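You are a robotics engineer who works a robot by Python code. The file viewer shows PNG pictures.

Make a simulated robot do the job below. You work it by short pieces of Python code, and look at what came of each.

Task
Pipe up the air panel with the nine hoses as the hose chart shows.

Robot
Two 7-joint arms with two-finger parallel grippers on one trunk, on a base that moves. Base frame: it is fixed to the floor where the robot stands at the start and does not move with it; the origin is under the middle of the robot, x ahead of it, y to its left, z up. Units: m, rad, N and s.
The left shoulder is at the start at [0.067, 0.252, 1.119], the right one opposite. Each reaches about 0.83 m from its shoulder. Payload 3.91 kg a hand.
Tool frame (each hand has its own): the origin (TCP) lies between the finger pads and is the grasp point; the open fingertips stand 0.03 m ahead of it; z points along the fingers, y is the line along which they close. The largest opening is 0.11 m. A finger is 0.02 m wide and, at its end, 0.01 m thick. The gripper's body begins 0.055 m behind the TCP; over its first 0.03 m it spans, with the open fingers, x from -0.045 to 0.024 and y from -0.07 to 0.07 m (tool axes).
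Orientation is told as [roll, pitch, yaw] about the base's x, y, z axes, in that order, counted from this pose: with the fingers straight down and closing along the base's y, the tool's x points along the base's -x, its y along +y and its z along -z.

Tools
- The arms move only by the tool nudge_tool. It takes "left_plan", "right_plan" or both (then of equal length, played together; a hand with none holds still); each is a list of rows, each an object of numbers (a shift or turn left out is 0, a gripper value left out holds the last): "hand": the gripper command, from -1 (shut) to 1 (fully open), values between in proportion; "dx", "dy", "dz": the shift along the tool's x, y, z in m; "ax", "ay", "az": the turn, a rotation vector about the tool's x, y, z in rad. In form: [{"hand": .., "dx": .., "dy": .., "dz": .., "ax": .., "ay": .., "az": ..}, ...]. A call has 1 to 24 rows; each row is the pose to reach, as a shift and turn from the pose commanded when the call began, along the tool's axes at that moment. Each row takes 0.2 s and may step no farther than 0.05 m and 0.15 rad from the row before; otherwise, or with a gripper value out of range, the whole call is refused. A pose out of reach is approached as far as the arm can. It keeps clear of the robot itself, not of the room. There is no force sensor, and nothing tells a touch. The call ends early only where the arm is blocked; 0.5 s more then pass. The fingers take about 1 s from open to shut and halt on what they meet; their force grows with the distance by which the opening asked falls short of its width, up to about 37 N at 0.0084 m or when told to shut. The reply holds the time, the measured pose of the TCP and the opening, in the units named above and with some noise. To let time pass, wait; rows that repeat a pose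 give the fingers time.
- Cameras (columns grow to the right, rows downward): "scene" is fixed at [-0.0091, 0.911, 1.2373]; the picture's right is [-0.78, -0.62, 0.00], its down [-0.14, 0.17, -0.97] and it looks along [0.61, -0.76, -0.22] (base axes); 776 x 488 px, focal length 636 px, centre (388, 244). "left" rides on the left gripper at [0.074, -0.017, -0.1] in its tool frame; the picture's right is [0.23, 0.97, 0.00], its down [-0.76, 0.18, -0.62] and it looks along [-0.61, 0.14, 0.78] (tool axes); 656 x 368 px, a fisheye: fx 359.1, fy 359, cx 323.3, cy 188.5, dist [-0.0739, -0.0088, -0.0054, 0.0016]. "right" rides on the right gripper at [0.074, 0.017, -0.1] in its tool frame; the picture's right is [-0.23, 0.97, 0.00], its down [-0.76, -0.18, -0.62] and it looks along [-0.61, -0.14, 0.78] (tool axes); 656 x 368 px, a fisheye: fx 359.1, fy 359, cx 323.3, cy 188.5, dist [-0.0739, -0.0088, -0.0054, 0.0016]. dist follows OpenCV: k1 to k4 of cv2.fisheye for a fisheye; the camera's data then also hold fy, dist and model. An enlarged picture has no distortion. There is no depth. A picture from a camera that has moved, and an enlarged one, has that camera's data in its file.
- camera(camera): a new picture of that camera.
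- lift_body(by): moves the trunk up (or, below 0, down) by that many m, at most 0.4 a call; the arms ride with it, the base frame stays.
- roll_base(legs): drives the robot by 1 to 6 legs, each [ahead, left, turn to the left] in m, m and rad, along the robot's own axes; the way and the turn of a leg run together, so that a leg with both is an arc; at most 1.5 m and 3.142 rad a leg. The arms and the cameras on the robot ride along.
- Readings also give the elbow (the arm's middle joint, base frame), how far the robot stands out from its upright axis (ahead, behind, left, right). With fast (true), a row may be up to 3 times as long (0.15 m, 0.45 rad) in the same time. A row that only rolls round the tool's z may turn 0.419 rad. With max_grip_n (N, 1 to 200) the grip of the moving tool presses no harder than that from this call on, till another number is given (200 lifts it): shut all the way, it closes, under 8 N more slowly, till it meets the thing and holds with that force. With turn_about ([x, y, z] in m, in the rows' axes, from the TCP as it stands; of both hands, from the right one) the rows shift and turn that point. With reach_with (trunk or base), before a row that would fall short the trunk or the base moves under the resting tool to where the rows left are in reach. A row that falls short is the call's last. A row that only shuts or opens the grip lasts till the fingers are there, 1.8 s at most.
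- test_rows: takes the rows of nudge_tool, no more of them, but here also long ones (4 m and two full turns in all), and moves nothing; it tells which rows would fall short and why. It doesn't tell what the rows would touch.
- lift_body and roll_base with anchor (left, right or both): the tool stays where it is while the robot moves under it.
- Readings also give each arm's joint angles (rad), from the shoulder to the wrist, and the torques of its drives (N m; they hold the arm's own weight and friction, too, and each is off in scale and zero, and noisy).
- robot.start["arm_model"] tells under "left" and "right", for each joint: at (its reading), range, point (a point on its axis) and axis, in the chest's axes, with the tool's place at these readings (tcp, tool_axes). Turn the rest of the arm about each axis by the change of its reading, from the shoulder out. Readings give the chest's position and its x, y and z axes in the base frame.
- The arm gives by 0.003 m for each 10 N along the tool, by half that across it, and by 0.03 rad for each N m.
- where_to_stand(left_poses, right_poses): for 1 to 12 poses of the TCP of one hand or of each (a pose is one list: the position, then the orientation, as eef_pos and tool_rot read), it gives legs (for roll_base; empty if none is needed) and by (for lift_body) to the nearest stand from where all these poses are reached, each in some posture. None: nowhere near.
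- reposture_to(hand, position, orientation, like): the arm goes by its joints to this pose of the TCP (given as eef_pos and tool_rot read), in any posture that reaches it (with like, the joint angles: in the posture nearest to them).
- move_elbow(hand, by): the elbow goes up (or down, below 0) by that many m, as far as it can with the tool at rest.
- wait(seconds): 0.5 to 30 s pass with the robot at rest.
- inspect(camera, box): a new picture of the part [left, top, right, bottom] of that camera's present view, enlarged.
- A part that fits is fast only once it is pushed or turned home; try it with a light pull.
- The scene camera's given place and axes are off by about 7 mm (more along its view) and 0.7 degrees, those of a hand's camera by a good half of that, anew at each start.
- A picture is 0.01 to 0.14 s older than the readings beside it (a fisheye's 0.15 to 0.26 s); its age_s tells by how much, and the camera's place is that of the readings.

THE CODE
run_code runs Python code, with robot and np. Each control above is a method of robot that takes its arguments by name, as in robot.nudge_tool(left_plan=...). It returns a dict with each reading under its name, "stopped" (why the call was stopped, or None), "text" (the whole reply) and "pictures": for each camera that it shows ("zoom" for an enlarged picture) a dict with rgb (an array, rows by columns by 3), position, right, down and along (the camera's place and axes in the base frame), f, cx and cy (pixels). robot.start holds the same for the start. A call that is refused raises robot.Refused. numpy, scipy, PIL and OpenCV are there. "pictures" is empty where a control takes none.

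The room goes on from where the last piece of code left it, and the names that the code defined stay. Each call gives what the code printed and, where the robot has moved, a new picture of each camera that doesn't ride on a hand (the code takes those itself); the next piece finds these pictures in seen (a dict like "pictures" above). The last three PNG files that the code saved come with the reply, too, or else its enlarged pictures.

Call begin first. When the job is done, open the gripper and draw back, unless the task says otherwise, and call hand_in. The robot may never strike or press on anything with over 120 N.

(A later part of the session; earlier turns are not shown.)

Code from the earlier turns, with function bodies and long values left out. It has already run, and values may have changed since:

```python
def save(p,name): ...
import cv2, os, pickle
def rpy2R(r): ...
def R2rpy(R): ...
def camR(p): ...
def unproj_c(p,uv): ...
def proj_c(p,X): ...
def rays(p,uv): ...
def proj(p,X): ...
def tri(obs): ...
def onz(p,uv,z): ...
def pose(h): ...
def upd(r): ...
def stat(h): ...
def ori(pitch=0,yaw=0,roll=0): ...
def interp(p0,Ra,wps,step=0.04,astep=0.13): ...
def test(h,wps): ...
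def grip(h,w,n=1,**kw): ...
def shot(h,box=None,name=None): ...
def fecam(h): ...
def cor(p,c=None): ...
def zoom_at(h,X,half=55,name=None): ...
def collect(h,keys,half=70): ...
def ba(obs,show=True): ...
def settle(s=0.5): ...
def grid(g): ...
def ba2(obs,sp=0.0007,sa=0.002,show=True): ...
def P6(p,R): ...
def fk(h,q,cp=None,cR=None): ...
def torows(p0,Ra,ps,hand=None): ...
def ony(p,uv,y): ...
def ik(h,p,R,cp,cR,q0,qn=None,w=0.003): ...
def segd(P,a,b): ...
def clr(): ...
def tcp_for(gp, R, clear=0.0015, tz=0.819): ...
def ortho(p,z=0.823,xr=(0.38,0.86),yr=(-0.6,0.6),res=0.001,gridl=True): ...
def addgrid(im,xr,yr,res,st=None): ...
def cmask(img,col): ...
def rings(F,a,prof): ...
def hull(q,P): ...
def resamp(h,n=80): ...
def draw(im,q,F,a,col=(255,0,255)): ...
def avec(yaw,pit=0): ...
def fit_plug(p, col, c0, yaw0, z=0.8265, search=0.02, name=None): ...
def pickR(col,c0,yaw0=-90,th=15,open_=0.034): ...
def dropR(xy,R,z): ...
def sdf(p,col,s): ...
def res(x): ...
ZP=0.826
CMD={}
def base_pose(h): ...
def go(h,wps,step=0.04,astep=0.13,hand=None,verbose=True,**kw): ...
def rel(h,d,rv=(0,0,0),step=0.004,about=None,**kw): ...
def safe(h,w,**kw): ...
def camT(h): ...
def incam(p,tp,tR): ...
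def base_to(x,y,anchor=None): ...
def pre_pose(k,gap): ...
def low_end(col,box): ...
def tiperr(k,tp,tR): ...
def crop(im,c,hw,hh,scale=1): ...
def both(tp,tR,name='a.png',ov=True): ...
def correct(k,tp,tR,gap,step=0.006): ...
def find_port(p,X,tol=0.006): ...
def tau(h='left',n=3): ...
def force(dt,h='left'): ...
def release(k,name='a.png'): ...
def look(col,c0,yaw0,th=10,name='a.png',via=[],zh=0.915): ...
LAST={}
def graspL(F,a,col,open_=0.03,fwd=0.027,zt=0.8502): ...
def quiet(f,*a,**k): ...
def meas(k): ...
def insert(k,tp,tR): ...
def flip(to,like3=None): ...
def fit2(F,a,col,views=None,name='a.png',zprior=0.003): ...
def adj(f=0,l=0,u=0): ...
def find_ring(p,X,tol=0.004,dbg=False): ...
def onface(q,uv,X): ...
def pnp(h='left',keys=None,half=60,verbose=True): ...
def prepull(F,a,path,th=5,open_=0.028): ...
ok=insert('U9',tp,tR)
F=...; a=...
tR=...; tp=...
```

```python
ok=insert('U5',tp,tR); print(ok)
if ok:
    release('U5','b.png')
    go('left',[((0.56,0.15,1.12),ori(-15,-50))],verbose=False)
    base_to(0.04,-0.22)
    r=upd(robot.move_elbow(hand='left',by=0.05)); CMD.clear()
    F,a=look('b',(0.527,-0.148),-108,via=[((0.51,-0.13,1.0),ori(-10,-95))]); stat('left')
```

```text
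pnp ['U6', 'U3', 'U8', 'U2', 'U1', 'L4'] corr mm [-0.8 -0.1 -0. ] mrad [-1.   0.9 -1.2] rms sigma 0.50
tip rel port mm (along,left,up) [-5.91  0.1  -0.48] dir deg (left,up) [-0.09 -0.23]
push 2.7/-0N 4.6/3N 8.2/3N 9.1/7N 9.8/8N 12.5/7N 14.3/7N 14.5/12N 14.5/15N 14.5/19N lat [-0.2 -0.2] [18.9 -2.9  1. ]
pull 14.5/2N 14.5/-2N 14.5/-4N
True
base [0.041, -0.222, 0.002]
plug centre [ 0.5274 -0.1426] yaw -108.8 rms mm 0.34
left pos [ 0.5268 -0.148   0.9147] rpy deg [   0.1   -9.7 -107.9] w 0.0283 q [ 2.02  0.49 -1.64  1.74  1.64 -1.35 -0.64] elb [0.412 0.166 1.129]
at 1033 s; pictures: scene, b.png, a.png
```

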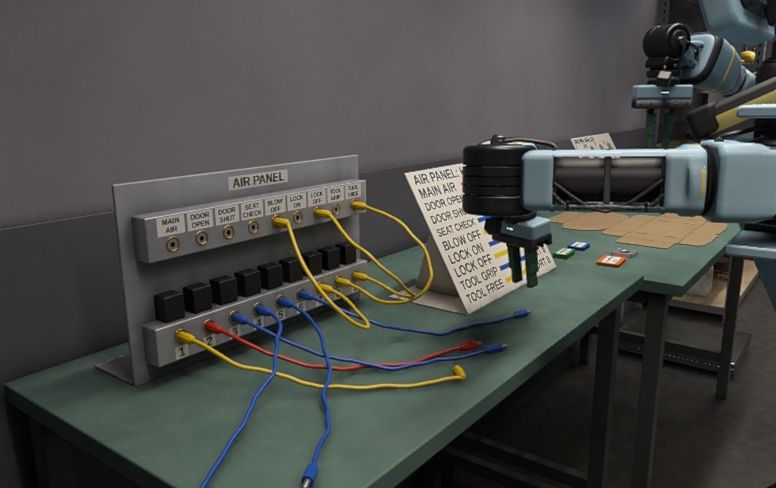

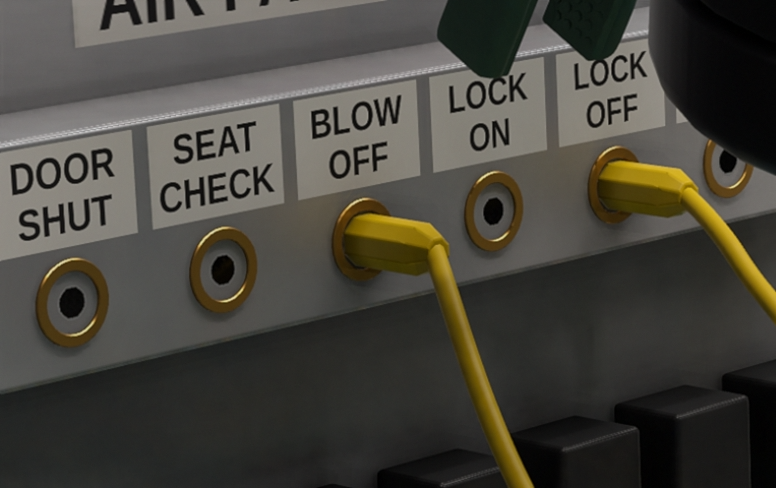

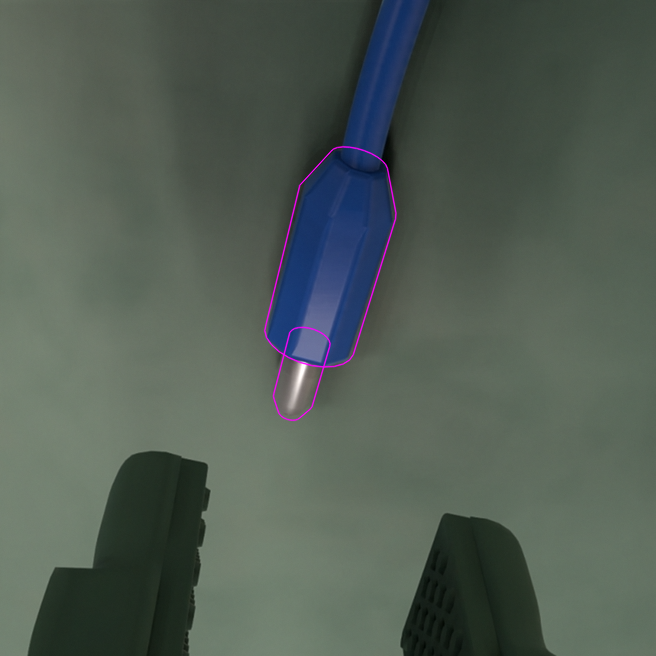

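```python
if graspL(F,a,'b',open_=0.028,fwd=0.028):
    p,R=CMD['left']; T,Rp=pre_pose('U8',0.055)
    w=[(p+[-0.008,0.004,0.03],R),((0.50,-0.09,0.93),ori(-30,-90)),((0.50,-0.03,1.01),ori(-30,-60)),((0.55,0.03,1.075),ori(-30,-25)),((0.63,0.06,1.08),ori(-30,-5)),(T,Rp)]
    if safe('left',w,step=0.015,astep=0.06):
        base_to(0.10,-0.16,'left')
        settle(); tp,tR=pnp(); e,an=tiperr('U8',tp,tR); z,zs=both(tp,tR); shot('left',name='l.png')
```

```text
width 0.0126
left pos [ 0.5318 -0.1274  0.8517] rpy deg [   0.1  -30.1 -108.8] w 0.0126 q [ 1.79  0.63 -1.57  1.65  1.8  -1.12 -1.  ] elb [0.381 0.205 1.061]
left pos [0.7077 0.06   1.0529] rpy deg [  0.1 -29.9   1.7] w 0.0126 q [ 2.22  0.74 -1.59  1.46  1.33 -1.31  0.78] elb [0.368 0.235 1.179]
base [0.1001, -0.1548, 0.003]
pnp ['U9', 'U6', 'U5', 'U4', 'L8', 'L9', 'L7'] corr mm [ 0.1 -0.2  0.2] mrad [0.1 2.  0.3] rms sigma 0.48
tip rel port mm (along,left,up) [-54.51  -1.86  -1.3 ] dir deg (left,up) [-0.1  -0.34]
at 1050 s; pictures: scene, a.png, l.png
```

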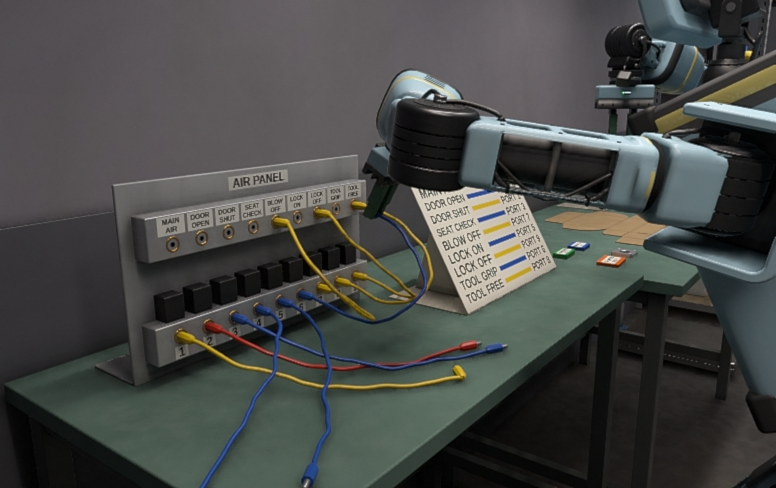

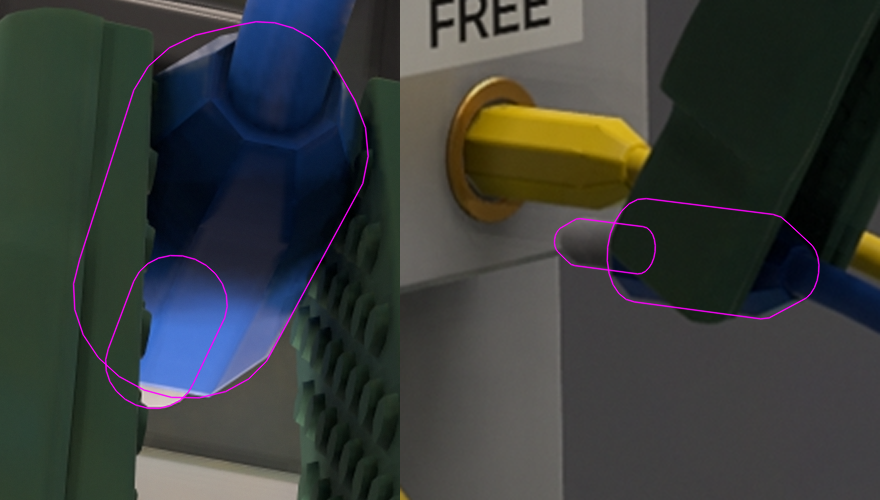

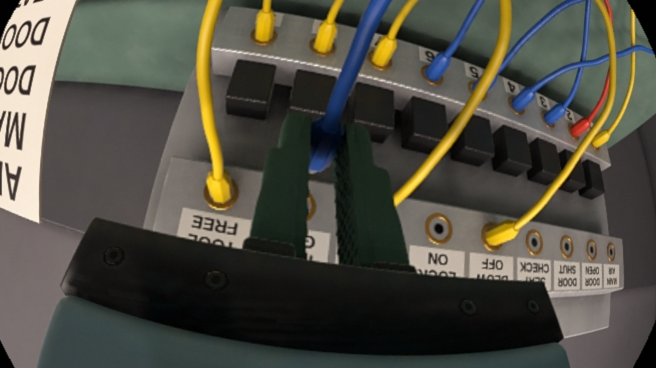

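```python
adj(-0.3,0,-0.2)
ok=insert('U8',tp,tR); print(ok)
if ok:
    release('U8','b.png')
    go('left',[((0.60,0.16,1.15),ori(-20,15))],verbose=False); flip(False)
    base_to(0.0,0.05)
    F,a=look('b',(0.46,0.478),122,via=[((0.48,0.44,1.02),ori(-10,100))]); stat('left')
```

```text
pnp ['U9', 'U6', 'U5', 'U4', 'L7', 'L6'] corr mm [ 1.  -0.4  0. ] mrad [-0.3  1.7 -1.3] rms sigma 0.32
tip rel port mm (along,left,up) [-7.09 -0.6   0.03] dir deg (left,up) [-0.13 -0.33]
push 3.1/1N 5.5/4N 8.7/5N 9.7/8N 10.3/9N 13.8/7N 14.6/9N 14.5/13N 14.6/16N 14.6/20N lat [-0.3 -0.7] [20.1 -1.3  1.5]
pull 14.7/3N 14.6/-1N 14.7/-3N 14.6/-5N
True
left pos [0.5999 0.161  1.1526] rpy deg [  0.1 -20.   14.7] w 0.0288 q [ 2.39  1.   -1.39  1.89 -1.57  1.82 -2.02] elb [0.356 0.361 1.21 ]
base [0.0013, 0.0474, 0.002]
plug centre [0.4654 0.473 ] yaw 122.2 rms mm 0.34
left pos [0.4608 0.4787 0.9169] rpy deg [  0.1  -9.7 121.6] w 0.0288 q [ 2.    1.22 -1.61  1.82 -1.67  1.66 -0.41] elb [0.207 0.602 1.125]
at 1095 s; pictures: scene, b.png, a.png
```

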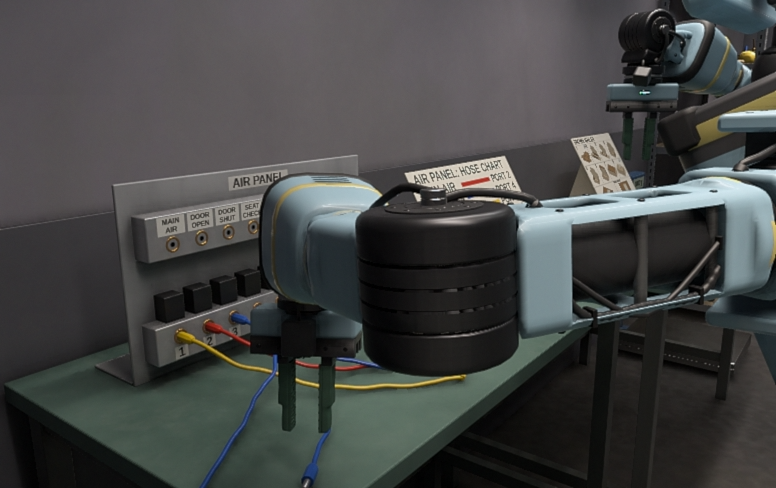

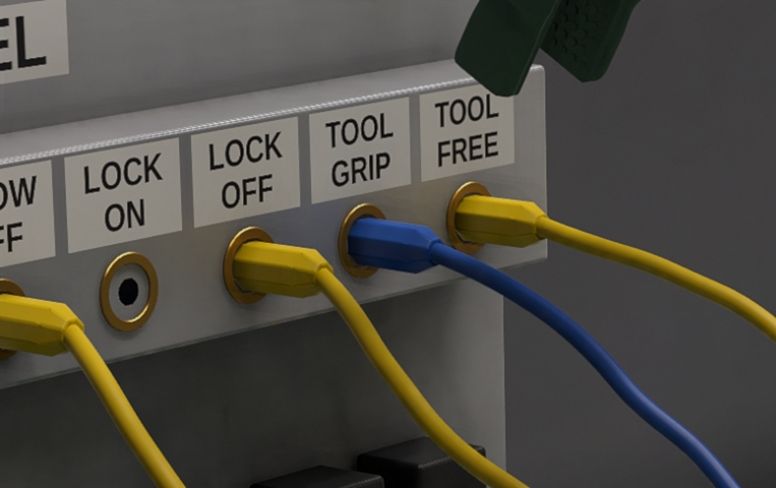

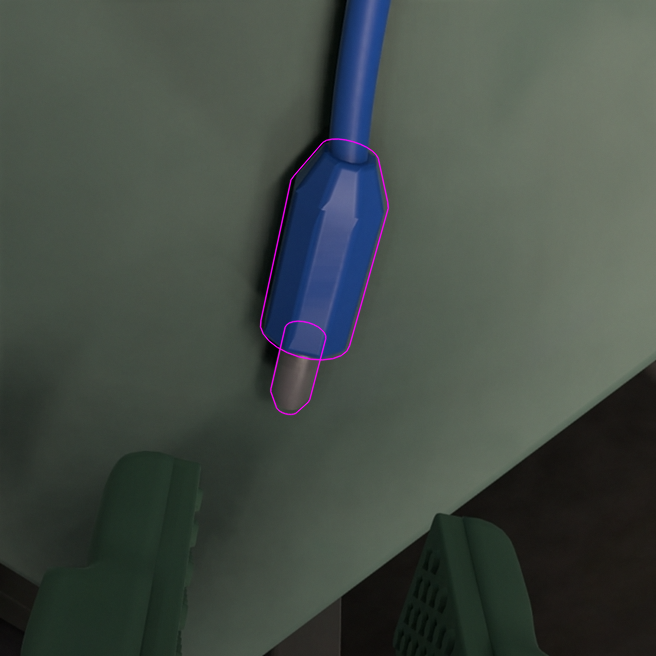

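```python
if graspL(F,a,'b',open_=0.028,fwd=0.028):
    p,R=CMD['left']; T,Rp=pre_pose('U6',0.055)
    w=[(p+[0.005,-0.005,0.03],R),((0.495,0.41,0.93),ori(-30,98)),((0.51,0.33,1.01),ori(-30,62)),((0.55,0.23,1.075),ori(-30,26)),((0.63,0.17,1.08),ori(-30,6))]
    if safe('left',w,step=0.015,astep=0.06):
        base_to(0.09,-0.07,'left'); safe('left',[(T,Rp)],step=0.015)
        settle(); tp,tR=pnp(); e,an=tiperr('U6',tp,tR); z,zs=both(tp,tR); shot('left',name='l.png')
```

```text
width 0.0125
left pos [0.4729 0.4616 0.8502] rpy deg [  0.1 -30.  122.3] w 0.0125 q [ 1.94  0.94 -1.77  1.64 -1.8   1.79 -0.28] elb [0.28  0.551 1.1  ]
left pos [0.63   0.1697 1.0811] rpy deg [  0.  -30.1   6. ] w 0.0125 q [ 2.33  0.45 -1.66  1.53 -1.8   1.43 -1.93] elb [0.365 0.416 1.222]
base [0.0864, -0.0661, -0.004]
left pos [0.7051 0.1608 1.0538] rpy deg [  0.1 -29.7   1.9] w 0.0125 q [ 2.3   0.76 -1.67  1.71 -1.81  1.34 -2.12] elb [0.407 0.388 1.198]
pnp ['U7', 'U4', 'U9', 'U3', 'L6', 'L7'] corr mm [ 0.5 -0.8 -0.1] mrad [-0.3  2.2 -0.4] rms sigma 0.53
tip rel port mm (along,left,up) [-54.6   -0.54  -0.53] dir deg (left,up) [ 0.18 -0.41]
at 1112 s; pictures: scene, a.png, l.png
```

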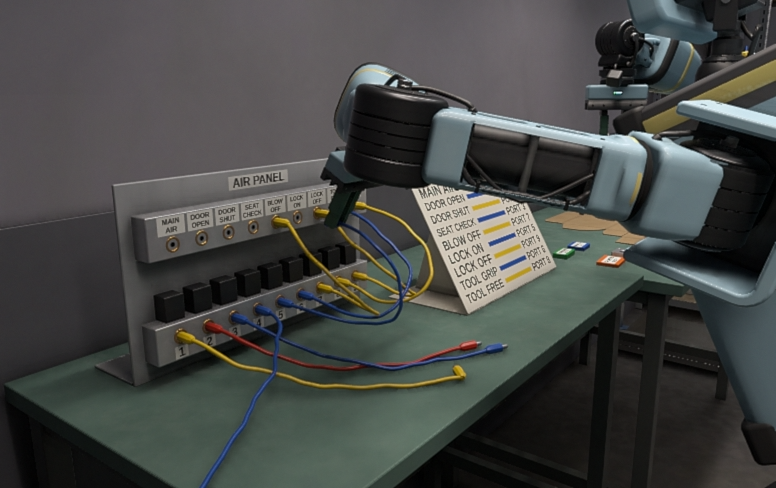

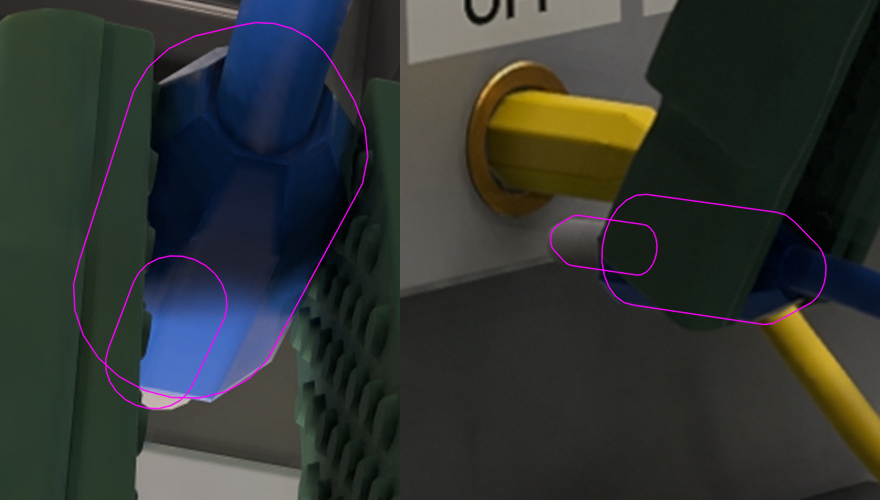

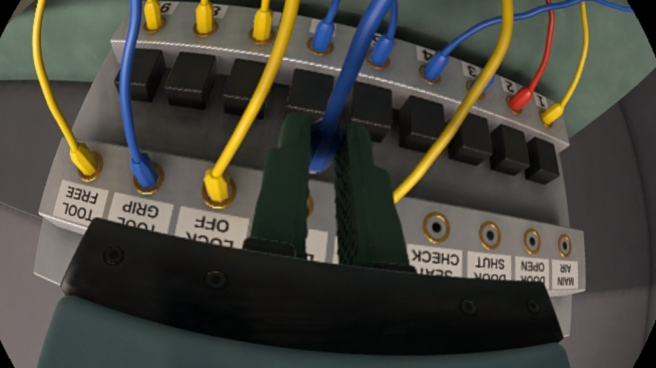

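```python
adj(0.3,0,-0.1)
ok=insert('U6',tp,tR); print(ok)
if ok:
    release('U6','b.png'); os.remove('a.png')
    go('left',[((0.60,0.25,1.12),ori(-20,40))],verbose=False)
    base_to(0.03,0.08)
    safe('left',[((0.55,0.48,1.02),ori(-10,100)),((0.53,0.57,0.93),ori(-8,118))]); settle()
    pl=shot('left',name='l.png'); z=zoom_at('left',np.array([0.54,0.56,0.825]),100,'a.png')
```

```text
pnp ['U7', 'U8', 'U4', 'U3', 'U2'] corr mm [ 0.  -0.1 -0.5] mrad [ 1.2  0.3 -0.2] rms sigma 0.42
tip rel port mm (along,left,up) [-6.68  0.5   0.25] dir deg (left,up) [ 0.19 -0.32]
push 2.6/1N 6.3/2N 8.1/5N 8.8/6N 9.6/9N 13.0/7N 13.9/9N 14.0/12N 14.0/16N 13.9/20N lat [-0.5 -0.1] [19.7  0.1  3.1]
pull 14.0/3N 14.0/-0N 14.0/-2N 14.0/-7N
True
base [0.0293, 0.078, 0.001]
left pos [0.5295 0.5685 0.9295] rpy deg [  0.2  -8.  118.1] w 0.0283 q [ 2.22  1.19 -1.83  1.57 -1.6   1.58 -0.71] elb [0.246 0.628 1.146]
at 1153 s; pictures: scene, b.png, l.png, a.png
```

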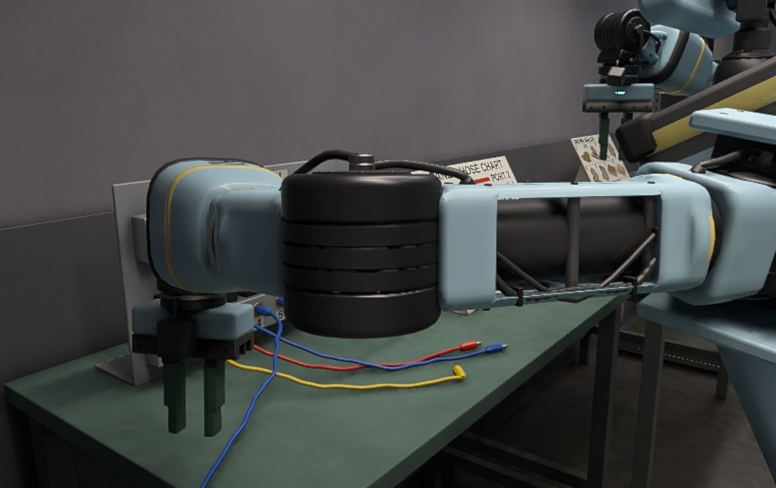

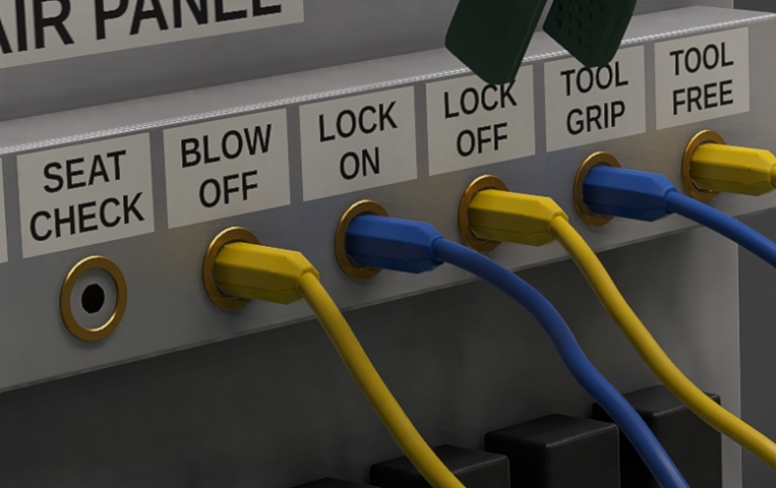

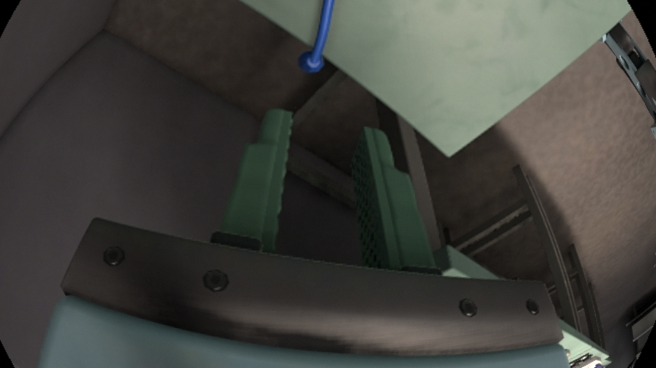

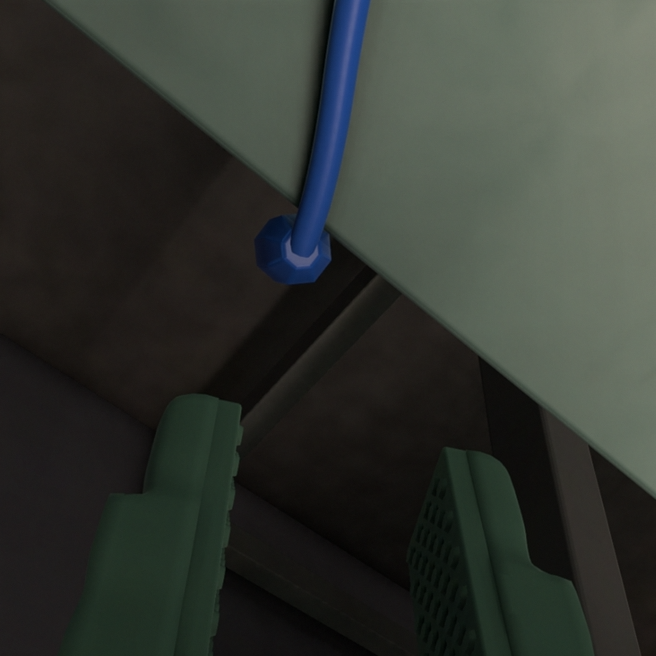

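```python
g=onz(cor(z),[(338,110),(351,10),(318,205)],0.822); print(g)
d=g[2]-g[1]; yaw=np.degrees(np.arctan2(d[1],d[0])); print(yaw)
R=ori(-5,yaw); T=tcp_for(g[0],R,0.0005)
if safe('left',[(T+[0,0,0.025],R)],step=0.02,verbose=False) and go('left',[(T,R)],step=0.009):
    print(grip('left',0,max_grip_n=12))
    w=[(T+[0,0,0.065],R),((0.505,0.50,T[2]+0.065),ori(-5,125)),((0.49,0.475,T[2]+0.05),ori(-5,130))]
    safe('left',w,step=0.012,astep=0.08); settle(1)
    pl=shot('left',name='l.png'); shot('scene',[130,330,380,488],'a.png')
```

```text
[[0.547  0.5528 0.822 ]
 [0.5563 0.539  0.822 ]
 [0.5381 0.5688 0.822 ]]
121.2590316453905
left pos [0.5485 0.5524 0.8506] rpy deg [  0.2  -5.1 121.3] w 0.0282 q [ 2.04  1.11 -1.83  1.48 -1.6   1.38 -0.65] elb [0.27  0.616 1.123]
0.0052
left pos [0.4891 0.4749 0.9005] rpy deg [ -0.1  -5.2 129.9] w 0.0051 q [ 2.17  1.2  -1.84  1.88 -1.6   1.5  -0.19] elb [0.246 0.628 1.142]
at 1162 s; pictures: scene, l.png, a.png
```

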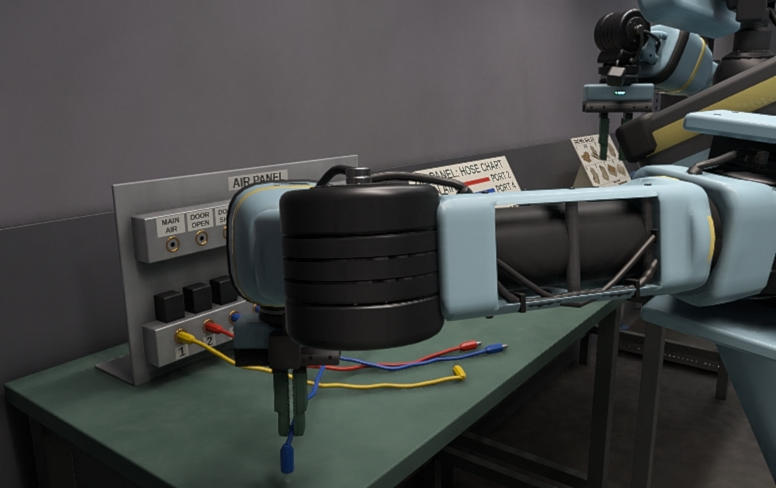

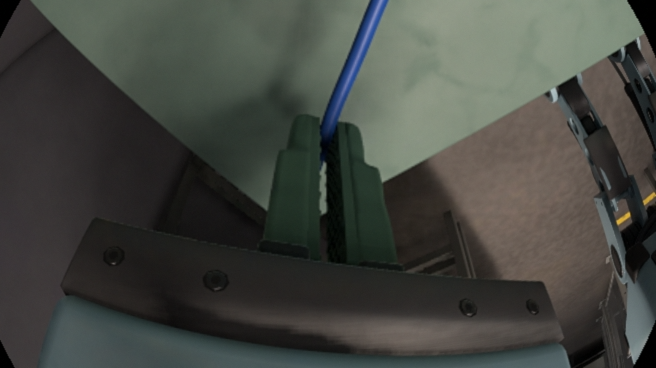

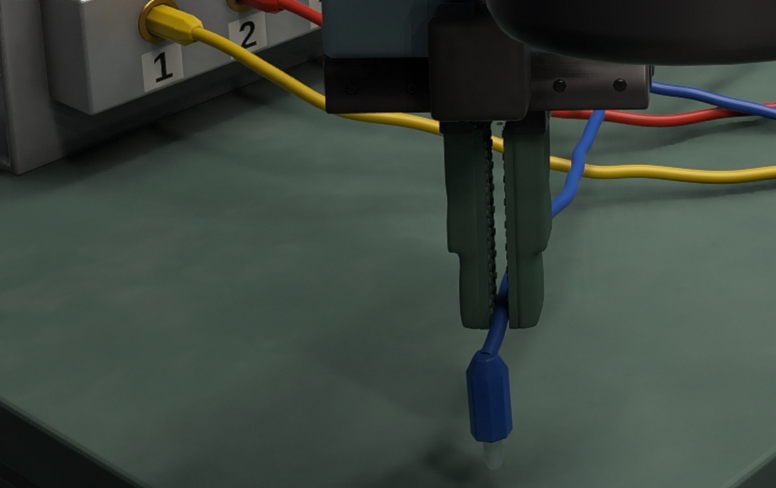

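```python
R=ori(-5,130); b=-avec(np.radians(130))
p=np.array([0.489,0.475,T[2]+0.05])
go('left',[(p+b*0.008+[0,0,-0.02],R),(p+b*0.02+[0,0,-0.047],R)],step=0.006); grip('left',0.026)
go('left',[(p+b*0.02+[0,0,0.0],R)],step=0.02,verbose=False)
c=p+b*0.02-b*0.045
F,a=look('b',(c[0],c[1]),130); stat('left')
```

```text
left pos [0.5011 0.4591 0.8531] rpy deg [  0.   -4.9 129.9] w 0.0051 q [ 2.06  1.12 -1.86  1.82 -1.65  1.39 -0.17] elb [0.268 0.618 1.124]
plug centre [0.4813 0.5023] yaw 127.8 rms mm 0.40
left pos [0.4725 0.4942 0.9156] rpy deg [ -0.2  -9.8 129.9] w 0.0263 q [ 2.22  1.23 -1.85  1.91 -1.6   1.6  -0.21] elb [0.234 0.634 1.142]
at 1171 s; pictures: scene, a.png
```

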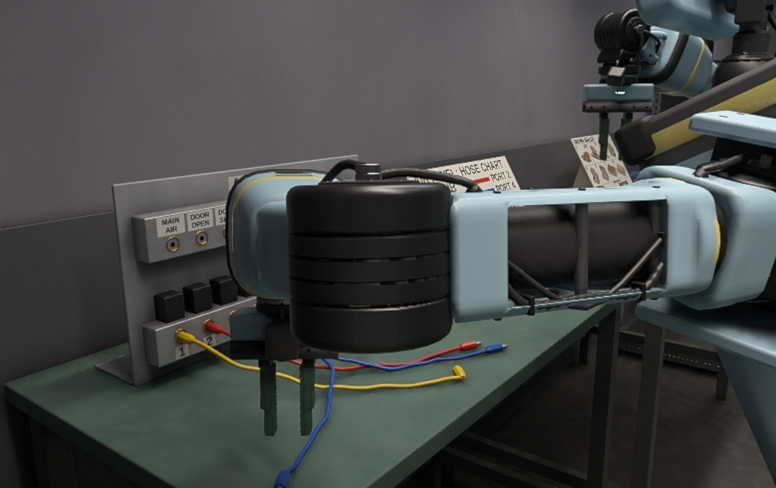

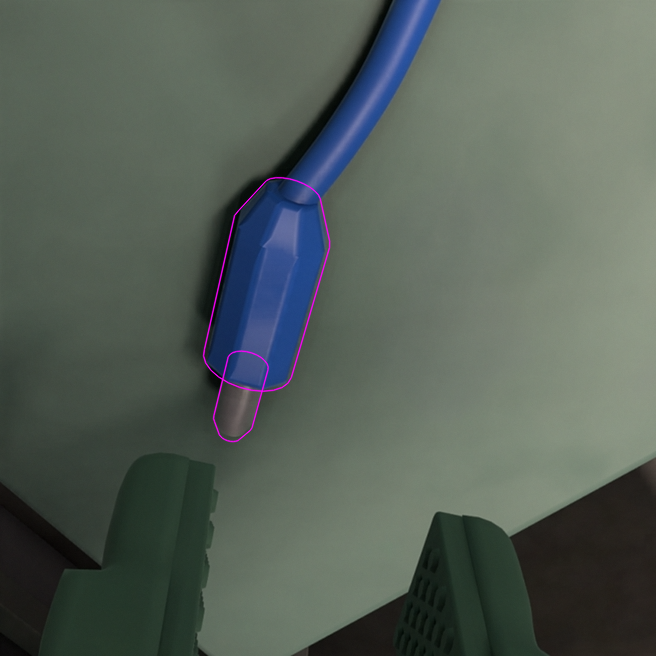

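```python
if graspL(F,a,'b',open_=0.028,fwd=0.028):
    p,R=CMD['left']; T,Rp=pre_pose('U2',0.055)
    w=[(p+[0.005,-0.005,0.03],R),((0.50,0.44,0.93),ori(-30,100)),((0.51,0.37,1.01),ori(-30,65)),((0.55,0.33,1.075),ori(-30,30)),((0.63,0.345,1.08),ori(-30,10)),(T,Rp)]
    print(test('left',w+[pre_pose('U2',-0.024)]))
    if safe('left',w,step=0.015,astep=0.06):
        base_to(0.07,0.10,'left')
        settle(); tp,tR=pnp(); e,an=tiperr('U2',tp,tR); z,zs=both(tp,tR)
```

```text
width 0.0122
left pos [0.4912 0.4905 0.8511] rpy deg [  0.1 -29.9 127.5] w 0.0122 q [ 2.09  0.95 -1.96  1.68 -1.68  1.73 -0.18] elb [0.315 0.584 1.122]
every row is in reach
left pos [0.6996 0.36   1.053 ] rpy deg [  0.1 -30.    1.7] w 0.0123 q [ 2.34  0.74 -1.77  1.46 -1.72  1.22 -2.35] elb [0.352 0.533 1.202]
base [0.0694, 0.0951, -0.005]
pnp ['U3', 'U4', 'U6', 'L2', 'L3'] corr mm [-0.1  0.2  0.4] mrad [ 0.1 -0.  -1.6] rms sigma 0.18
tip rel port mm (along,left,up) [-54.04  -0.54  -1.32] dir deg (left,up) [-0.1  -0.13]
at 1186 s; pictures: scene, a.png
```

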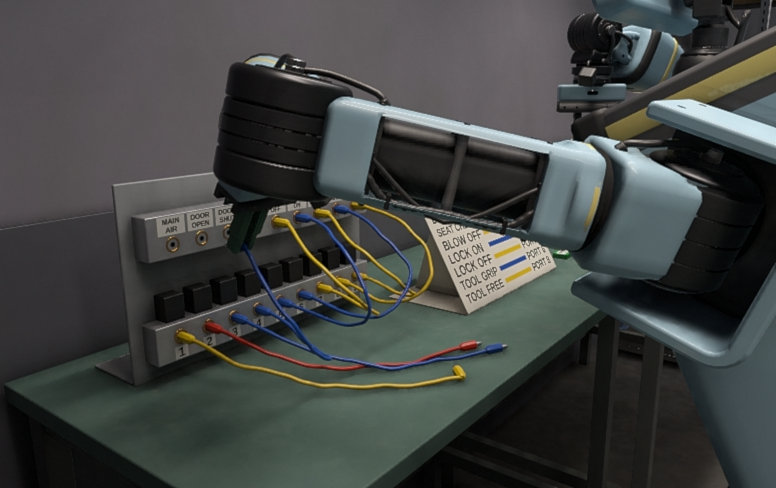

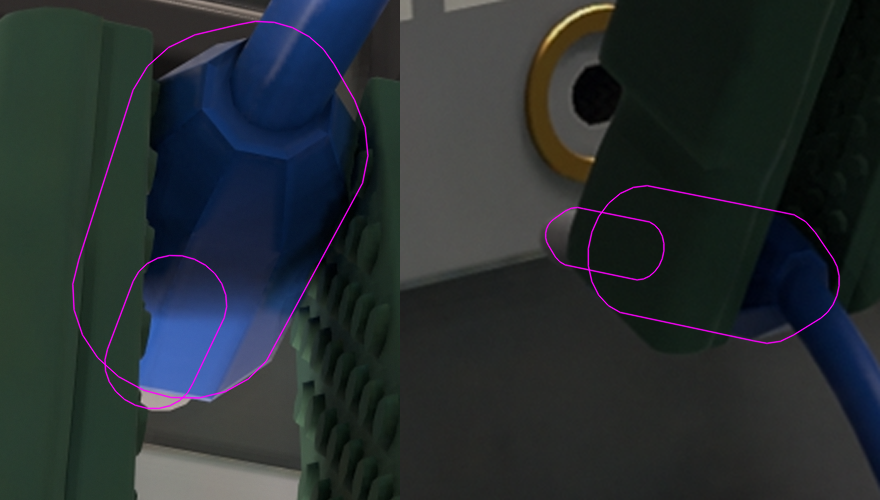

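```python
adj(0.3,0,0)
ok=insert('U2',tp,tR); print(ok)
if ok:
    release('U2','b.png')
    go('left',[((0.58,0.32,1.15),ori(-20,0))],verbose=False); flip(True)
    base_to(0.02,-0.10)
    F,a=look('b',(0.48,0.035),-118,via=[((0.48,0.06,1.03),ori(-10,-95))]); stat('left')
```

```text
pnp ['U3', 'U4', 'U5'] corr mm [-0.4 -0.1 -0.9] mrad [-0.7  0.4 -0.7] rms sigma 0.37
tip rel port mm (along,left,up) [-6.04 -0.07 -0.47] dir deg (left,up) [-0.06 -0.15]
push 2.8/1N 5.1/4N 8.1/4N 9.0/7N 10.0/9N 13.2/8N 14.2/9N 14.2/11N 14.2/16N 14.2/19N lat [-0.4 -0.1] [18.8 -0.6  1.2]
pull 14.2/4N 14.2/2N 14.3/-2N 14.3/-5N
True
left pos [0.5821 0.3201 1.1509] rpy deg [  0.5 -20.2  -0.6] w 0.0286 q [ 2.53  0.82 -1.58  1.87  1.68 -1.63  1.05] elb [0.36  0.573 1.248]
base [0.0234, -0.1012, 0.003]
plug centre [0.483  0.0386] yaw -115.0 rms mm 0.42
left pos [0.4797 0.0359 0.9156] rpy deg [  -0.2  -10.2 -117.9] w 0.0286 q [ 2.03  0.69 -1.63  1.91  1.67 -1.39 -0.85] elb [0.364 0.341 1.124]
at 1232 s; pictures: scene, b.png, a.png
```

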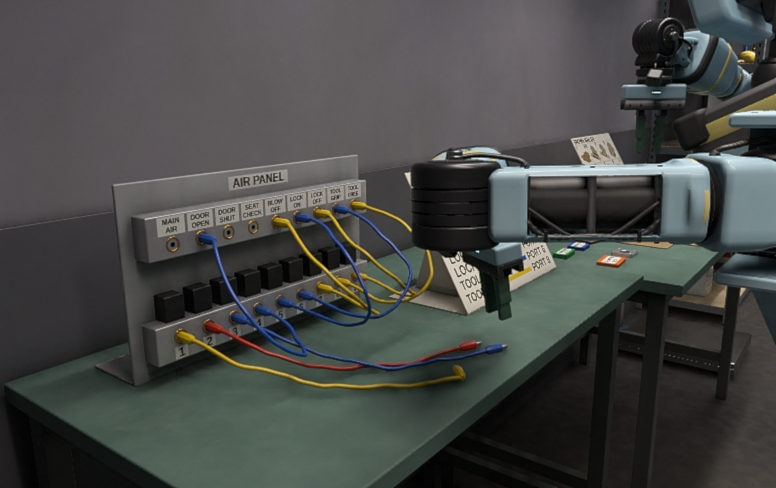

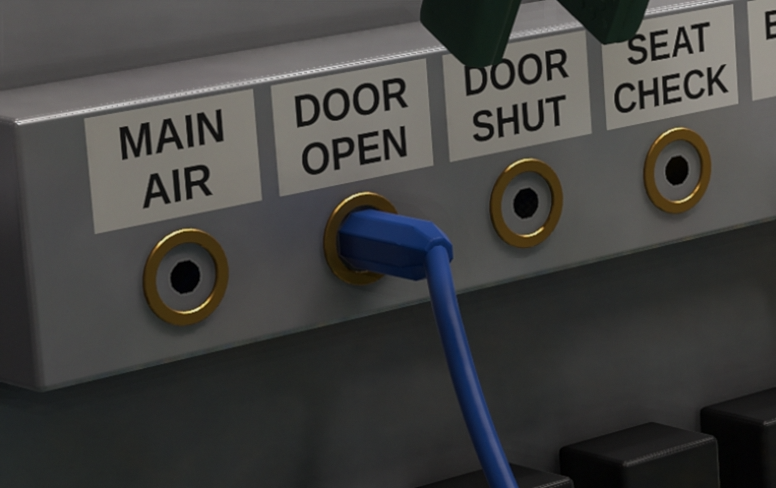

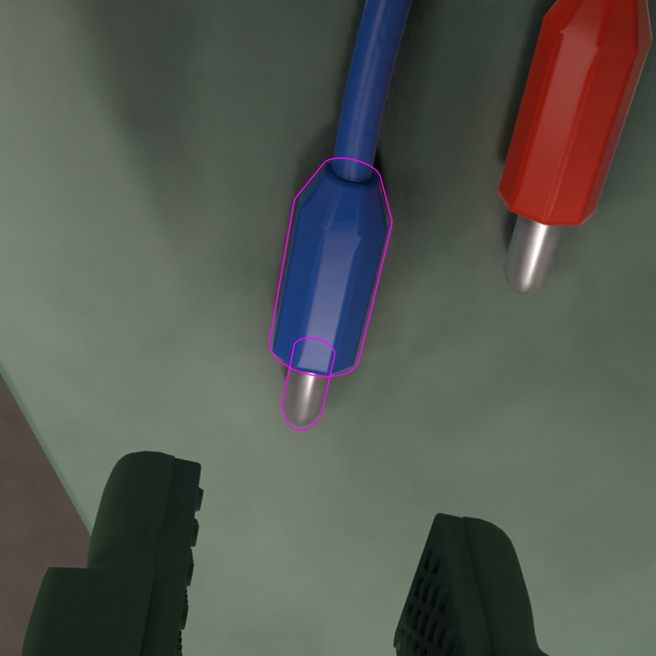

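```python
if graspL(F,a,'b',open_=0.023,fwd=0.028):
    p,R=CMD['left']; T,Rp=pre_pose('U4',0.055)
    w=[(p+[0,0.004,0.03],R),((0.49,0.09,0.93),ori(-30,-95)),((0.50,0.15,1.01),ori(-30,-62)),((0.55,0.22,1.075),ori(-30,-25)),((0.63,0.255,1.08),ori(-30,-5))]
    if safe('left',w,step=0.015,astep=0.06):
        base_to(0.08,0.0,'left'); safe('left',[(T,Rp)],step=0.015)
        settle(); tp,tR=pnp(); e,an=tiperr('U4',tp,tR); z,zs=both(tp,tR)
```

```text
width 0.0123
left pos [0.4872 0.0525 0.8501] rpy deg [   0.1  -30.2 -115.3] w 0.0123 q [ 1.79  0.8  -1.58  1.75  1.85 -1.18 -1.18] elb [0.332 0.372 1.066]
left pos [0.6304 0.2524 1.0809] rpy deg [  0.  -29.9  -5.3] w 0.0122 q [ 2.2   1.02 -1.48  1.66  1.4  -1.36  0.57] elb [0.283 0.423 1.174]
base [0.0799, 0.0008, -0.001]
left pos [0.7026 0.2611 1.0544] rpy deg [  0.1 -29.9   1.8] w 0.0122 q [ 2.13  0.81 -1.48  1.69  1.24 -1.4   0.92] elb [0.394 0.475 1.17 ]
pnp ['U5', 'U2', 'U8', 'U1', 'L4'] corr mm [ 0.1 -0.8 -0.5] mrad [-0.3  2.1 -0.9] rms sigma 0.44
tip rel port mm (along,left,up) [-54.29  -0.02   0.26] dir deg (left,up) [ 0.03 -0.09]
at 1249 s; pictures: scene, a.png
```

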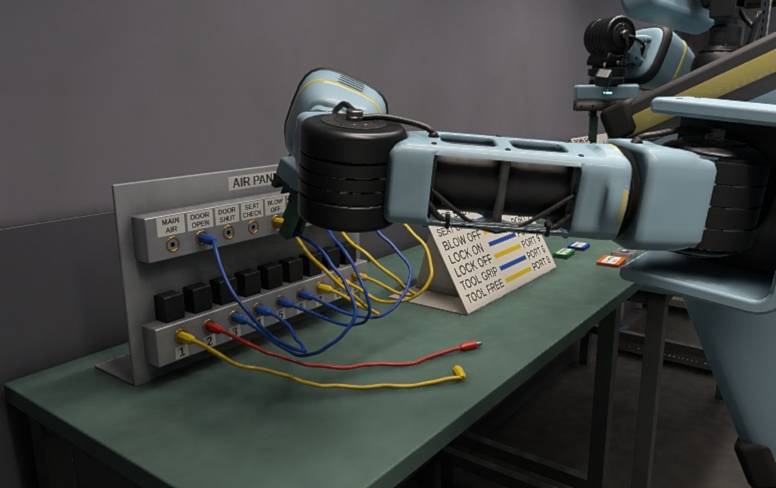

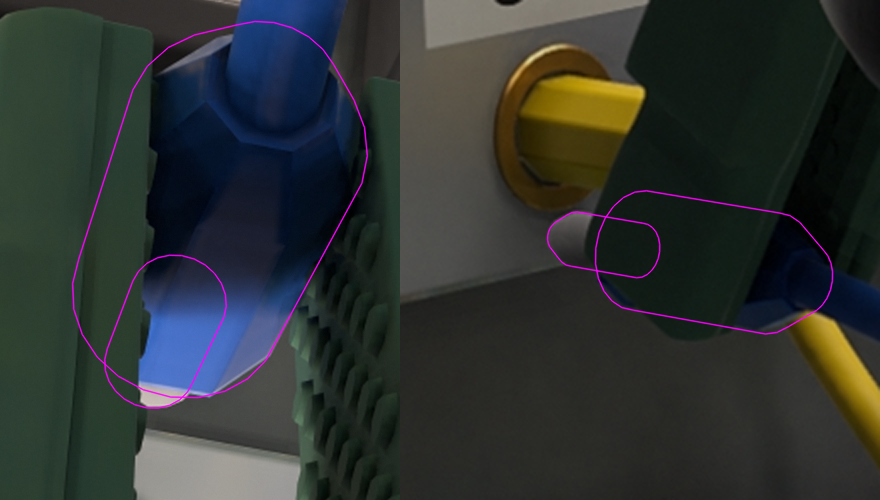

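```python
ok=insert('U4',tp,tR); print(ok)
if ok:
    release('U4','b.png')
    go('left',[((0.56,0.22,1.13),ori(-15,-40))],verbose=False)
    base_to(0.02,-0.10); r=upd(robot.move_elbow(hand='left',by=0.04)); CMD.clear()
    F,a=look('r',(0.522,0.055),-112,via=[((0.50,0.06,1.03),ori(-10,-95))]); stat('left')
```

```text
pnp ['U5', 'U6', 'U2', 'U1', 'L3', 'L2'] corr mm [-0.3 -0.8  0.8] mrad [-0.4  1.2 -1.7] rms sigma 0.47
tip rel port mm (along,left,up) [-7.   -0.96 -0.68] dir deg (left,up) [ 0.06 -0.1 ]
tip rel port mm (along,left,up) [-4.35  0.1   0.66] dir deg (left,up) [ 0.05 -0.1 ]
push 2.7/-0N 4.8/3N 8.6/5N 9.3/7N 10.3/9N 12.6/8N 14.4/8N 14.6/10N 14.6/15N 14.6/17N lat [-0.3 -0.3] [17.4  0.9  0. ]
pull 14.7/4N 14.6/2N 14.7/-2N 14.6/-5N
True
base [0.021, -0.0973, 0.004]
plug centre [0.5217 0.0539] yaw -112.1 rms mm 0.28
left pos [0.5223 0.0528 0.917 ] rpy deg [   0.3  -10.2 -111.9] w 0.0283 q [ 1.85  0.67 -1.44  1.75  1.57 -1.5  -0.89] elb [0.358 0.34  1.094]
at 1288 s; pictures: scene, b.png, a.png
```

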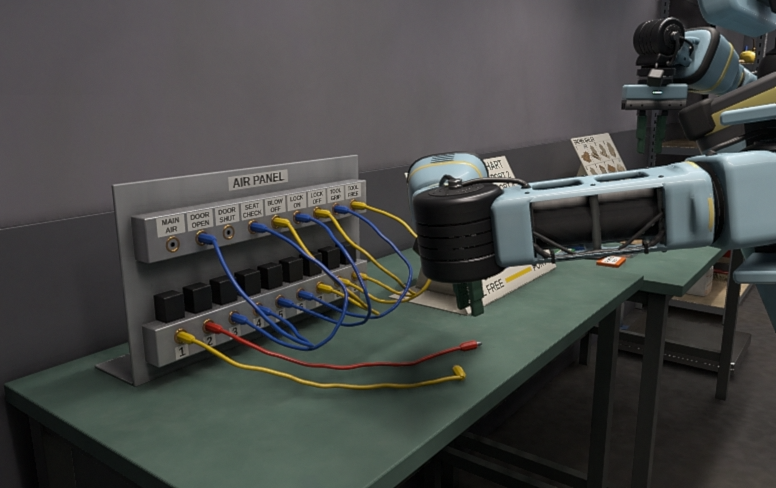

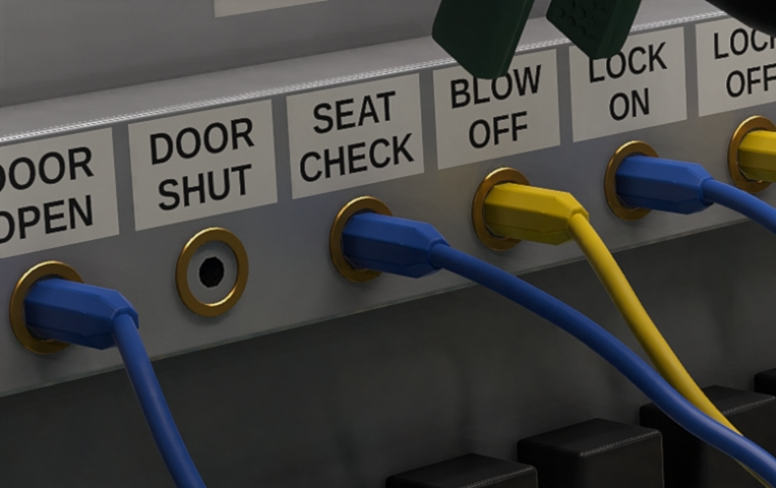

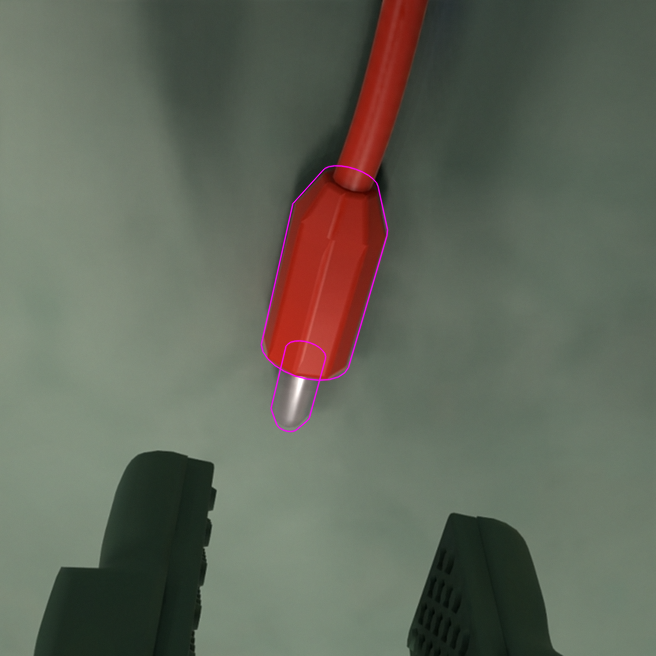

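```python
if graspL(F,a,'r',open_=0.028,fwd=0.028):
    p,R=CMD['left']; T,Rp=pre_pose('U1',0.055)
    w=[(p+[-0.005,0.006,0.03],R),((0.50,0.12,0.93),ori(-30,-95)),((0.49,0.20,1.0),ori(-30,-65))]
    w2=[((0.52,0.30,1.05),ori(-30,-30)),((0.61,0.39,1.07),ori(-30,-5))]
    if safe('left',w,step=0.015,astep=0.06):
        base_to(0.02,0.08,'left')
        if safe('left',w2,step=0.015,astep=0.06):
            base_to(0.07,0.12,'left'); r=upd(robot.move_elbow(hand='left',by=0.06)); CMD.clear(); safe('left',[(T,Rp)],step=0.015)
            settle(); tp,tR=pnp(); e,an=tiperr('U1',tp,tR); z,zs=both(tp,tR)
```

```text
width 0.0131
left pos [0.5272 0.0672 0.8515] rpy deg [  -0.1  -30.  -112. ] w 0.0131 q [ 1.63  0.74 -1.36  1.57  1.77 -1.31 -1.23] elb [0.332 0.359 1.045]
left pos [0.4904 0.2006 0.9996] rpy deg [  0.1 -30.2 -65. ] w 0.0131 q [ 1.76  1.29 -1.18  2.03  1.77 -1.23 -0.43] elb [0.2   0.464 1.12 ]
base [0.0202, 0.0832, -0.001]
left pos [0.6091 0.3891 1.0698] rpy deg [  0.1 -30.1  -5.2] w 0.0131 q [ 2.    0.99 -1.27  1.8   1.28 -1.45  0.71] elb [0.292 0.593 1.148]
base [0.0681, 0.1141, -0.0]
left pos [0.6945 0.4109 1.0534] rpy deg [  0.  -29.9   1.5] w 0.0131 q [ 2.02  0.87 -1.34  1.67  1.21 -1.44  0.81] elb [0.373 0.602 1.149]
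pnp ['U2', 'U3', 'L1', 'L2', 'L3'] corr mm [ 0.2 -0.4 -0.3] mrad [-0.9  1.2 -1. ] rms sigma 0.20
tip rel port mm (along,left,up) [-56.71  -0.5   -0.83] dir deg (left,up) [-0.13 -0.12]
at 1310 s; pictures: scene, a.png
```

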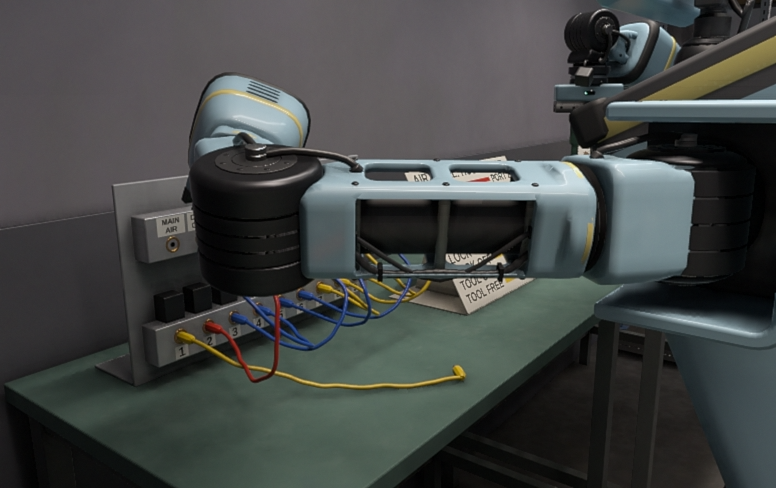

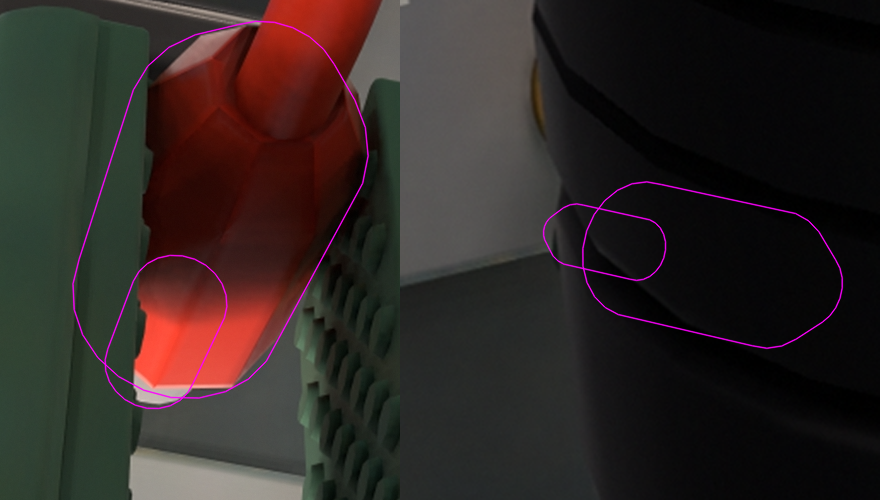

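```python
adj(-0.8,0,-0.5)
r=upd(robot.move_elbow(hand='left',by=0.08)); print(r['text'][:200]); stat('left'); CMD.clear()
settle(); stat('left'); tp,tR=pnp(); e,an=tiperr('U1',tp,tR); z,zs=both(tp,tR)
```

```text
clock: 1311.2
left_eef_pos: [0.6944, 0.4109, 1.0533]
left_tool_rot: [0.0, -0.523, 0.028]
left_gripper_width: 0.0131
left_joint angles: [2.131, 0.88, -1.482, 1.667, 1.269, -1.374, 0.834]
left_joint tor
left pos [0.6944 0.4109 1.0533] rpy deg [  0.  -30.    1.6] w 0.0131 q [ 2.13  0.88 -1.48  1.67  1.27 -1.37  0.83] elb [0.366 0.607 1.168]
left pos [0.6944 0.4108 1.0532] rpy deg [  0.  -29.9   1.6] w 0.0131 q [ 2.13  0.88 -1.48  1.67  1.27 -1.37  0.83] elb [0.366 0.607 1.168]
pnp ['U2', 'U3', 'L1', 'L2', 'L3'] corr mm [ 0.1 -0.4 -0.3] mrad [-1.1  1.2 -0.8] rms sigma 0.25
tip rel port mm (along,left,up) [-57.58  -0.53  -1.29] dir deg (left,up) [-0.12 -0.18]
at 1312 s; pictures: scene, a.png
```

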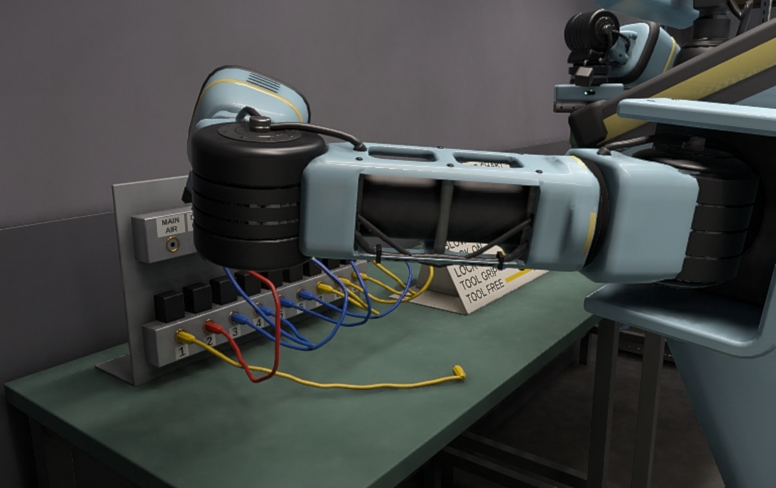

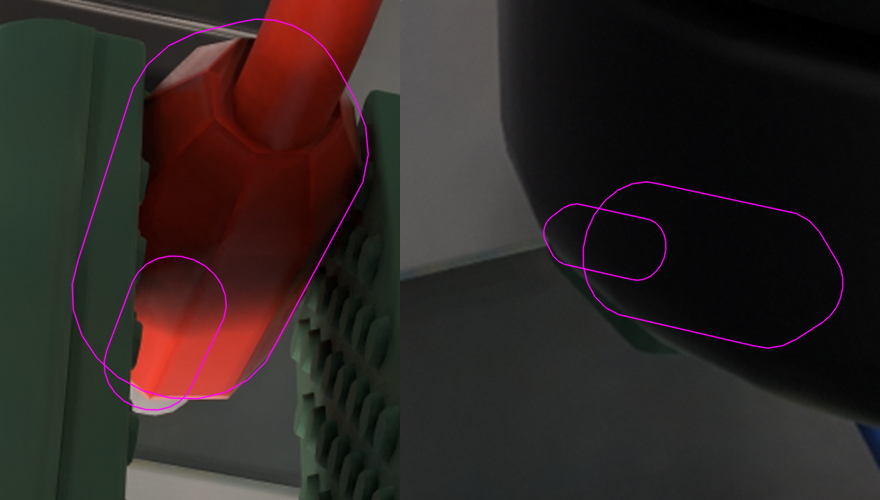

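```python
adj(0,0,0.2)
ok=insert('U1',tp,tR); print(ok)
if ok:
    release('U1','b.png'); os.remove('a.png')
    go('left',[((0.56,0.32,1.13),ori(-15,-20))],verbose=False)
    base_to(0.02,-0.05)
    safe('left',[((0.48,0.17,1.03),ori(-10,-50)),((0.475,0.155,0.92),ori(-8,-50))]); settle()
    z=zoom_at('left',np.array([0.475,0.15,ZP]),85,'a.png'); LAST['z']=z
    zs=zoom_at('scene',np.array([0.475,0.15,ZP]),40,'c.png')
```

```text
pnp ['U2', 'U3'] corr mm [-0.3 -0.1 -0.1] mrad [-1.2  0.1  0.2] rms sigma 0.23
tip rel port mm (along,left,up) [-5.84  0.19  0.31] dir deg (left,up) [-0.11 -0.12]
push 2.6/0N 5.3/2N 9.0/3N 9.4/5N 10.5/7N 11.3/10N 14.9/7N 15.2/10N 15.0/13N 15.0/18N lat [-0.  -0.7] [17.9  0.2  1.8]
pull 15.3/1N 15.4/-2N 15.3/-4N
True
base [0.0237, -0.0479, 0.0]
left pos [0.4746 0.156  0.9211] rpy deg [  0.2  -8.3 -49.8] w 0.0281 q [ 1.83  0.91 -1.45  2.09  1.41 -1.46  0.3 ] elb [0.31  0.444 1.103]
at 1350 s; pictures: scene, b.png, a.png, c.png
```

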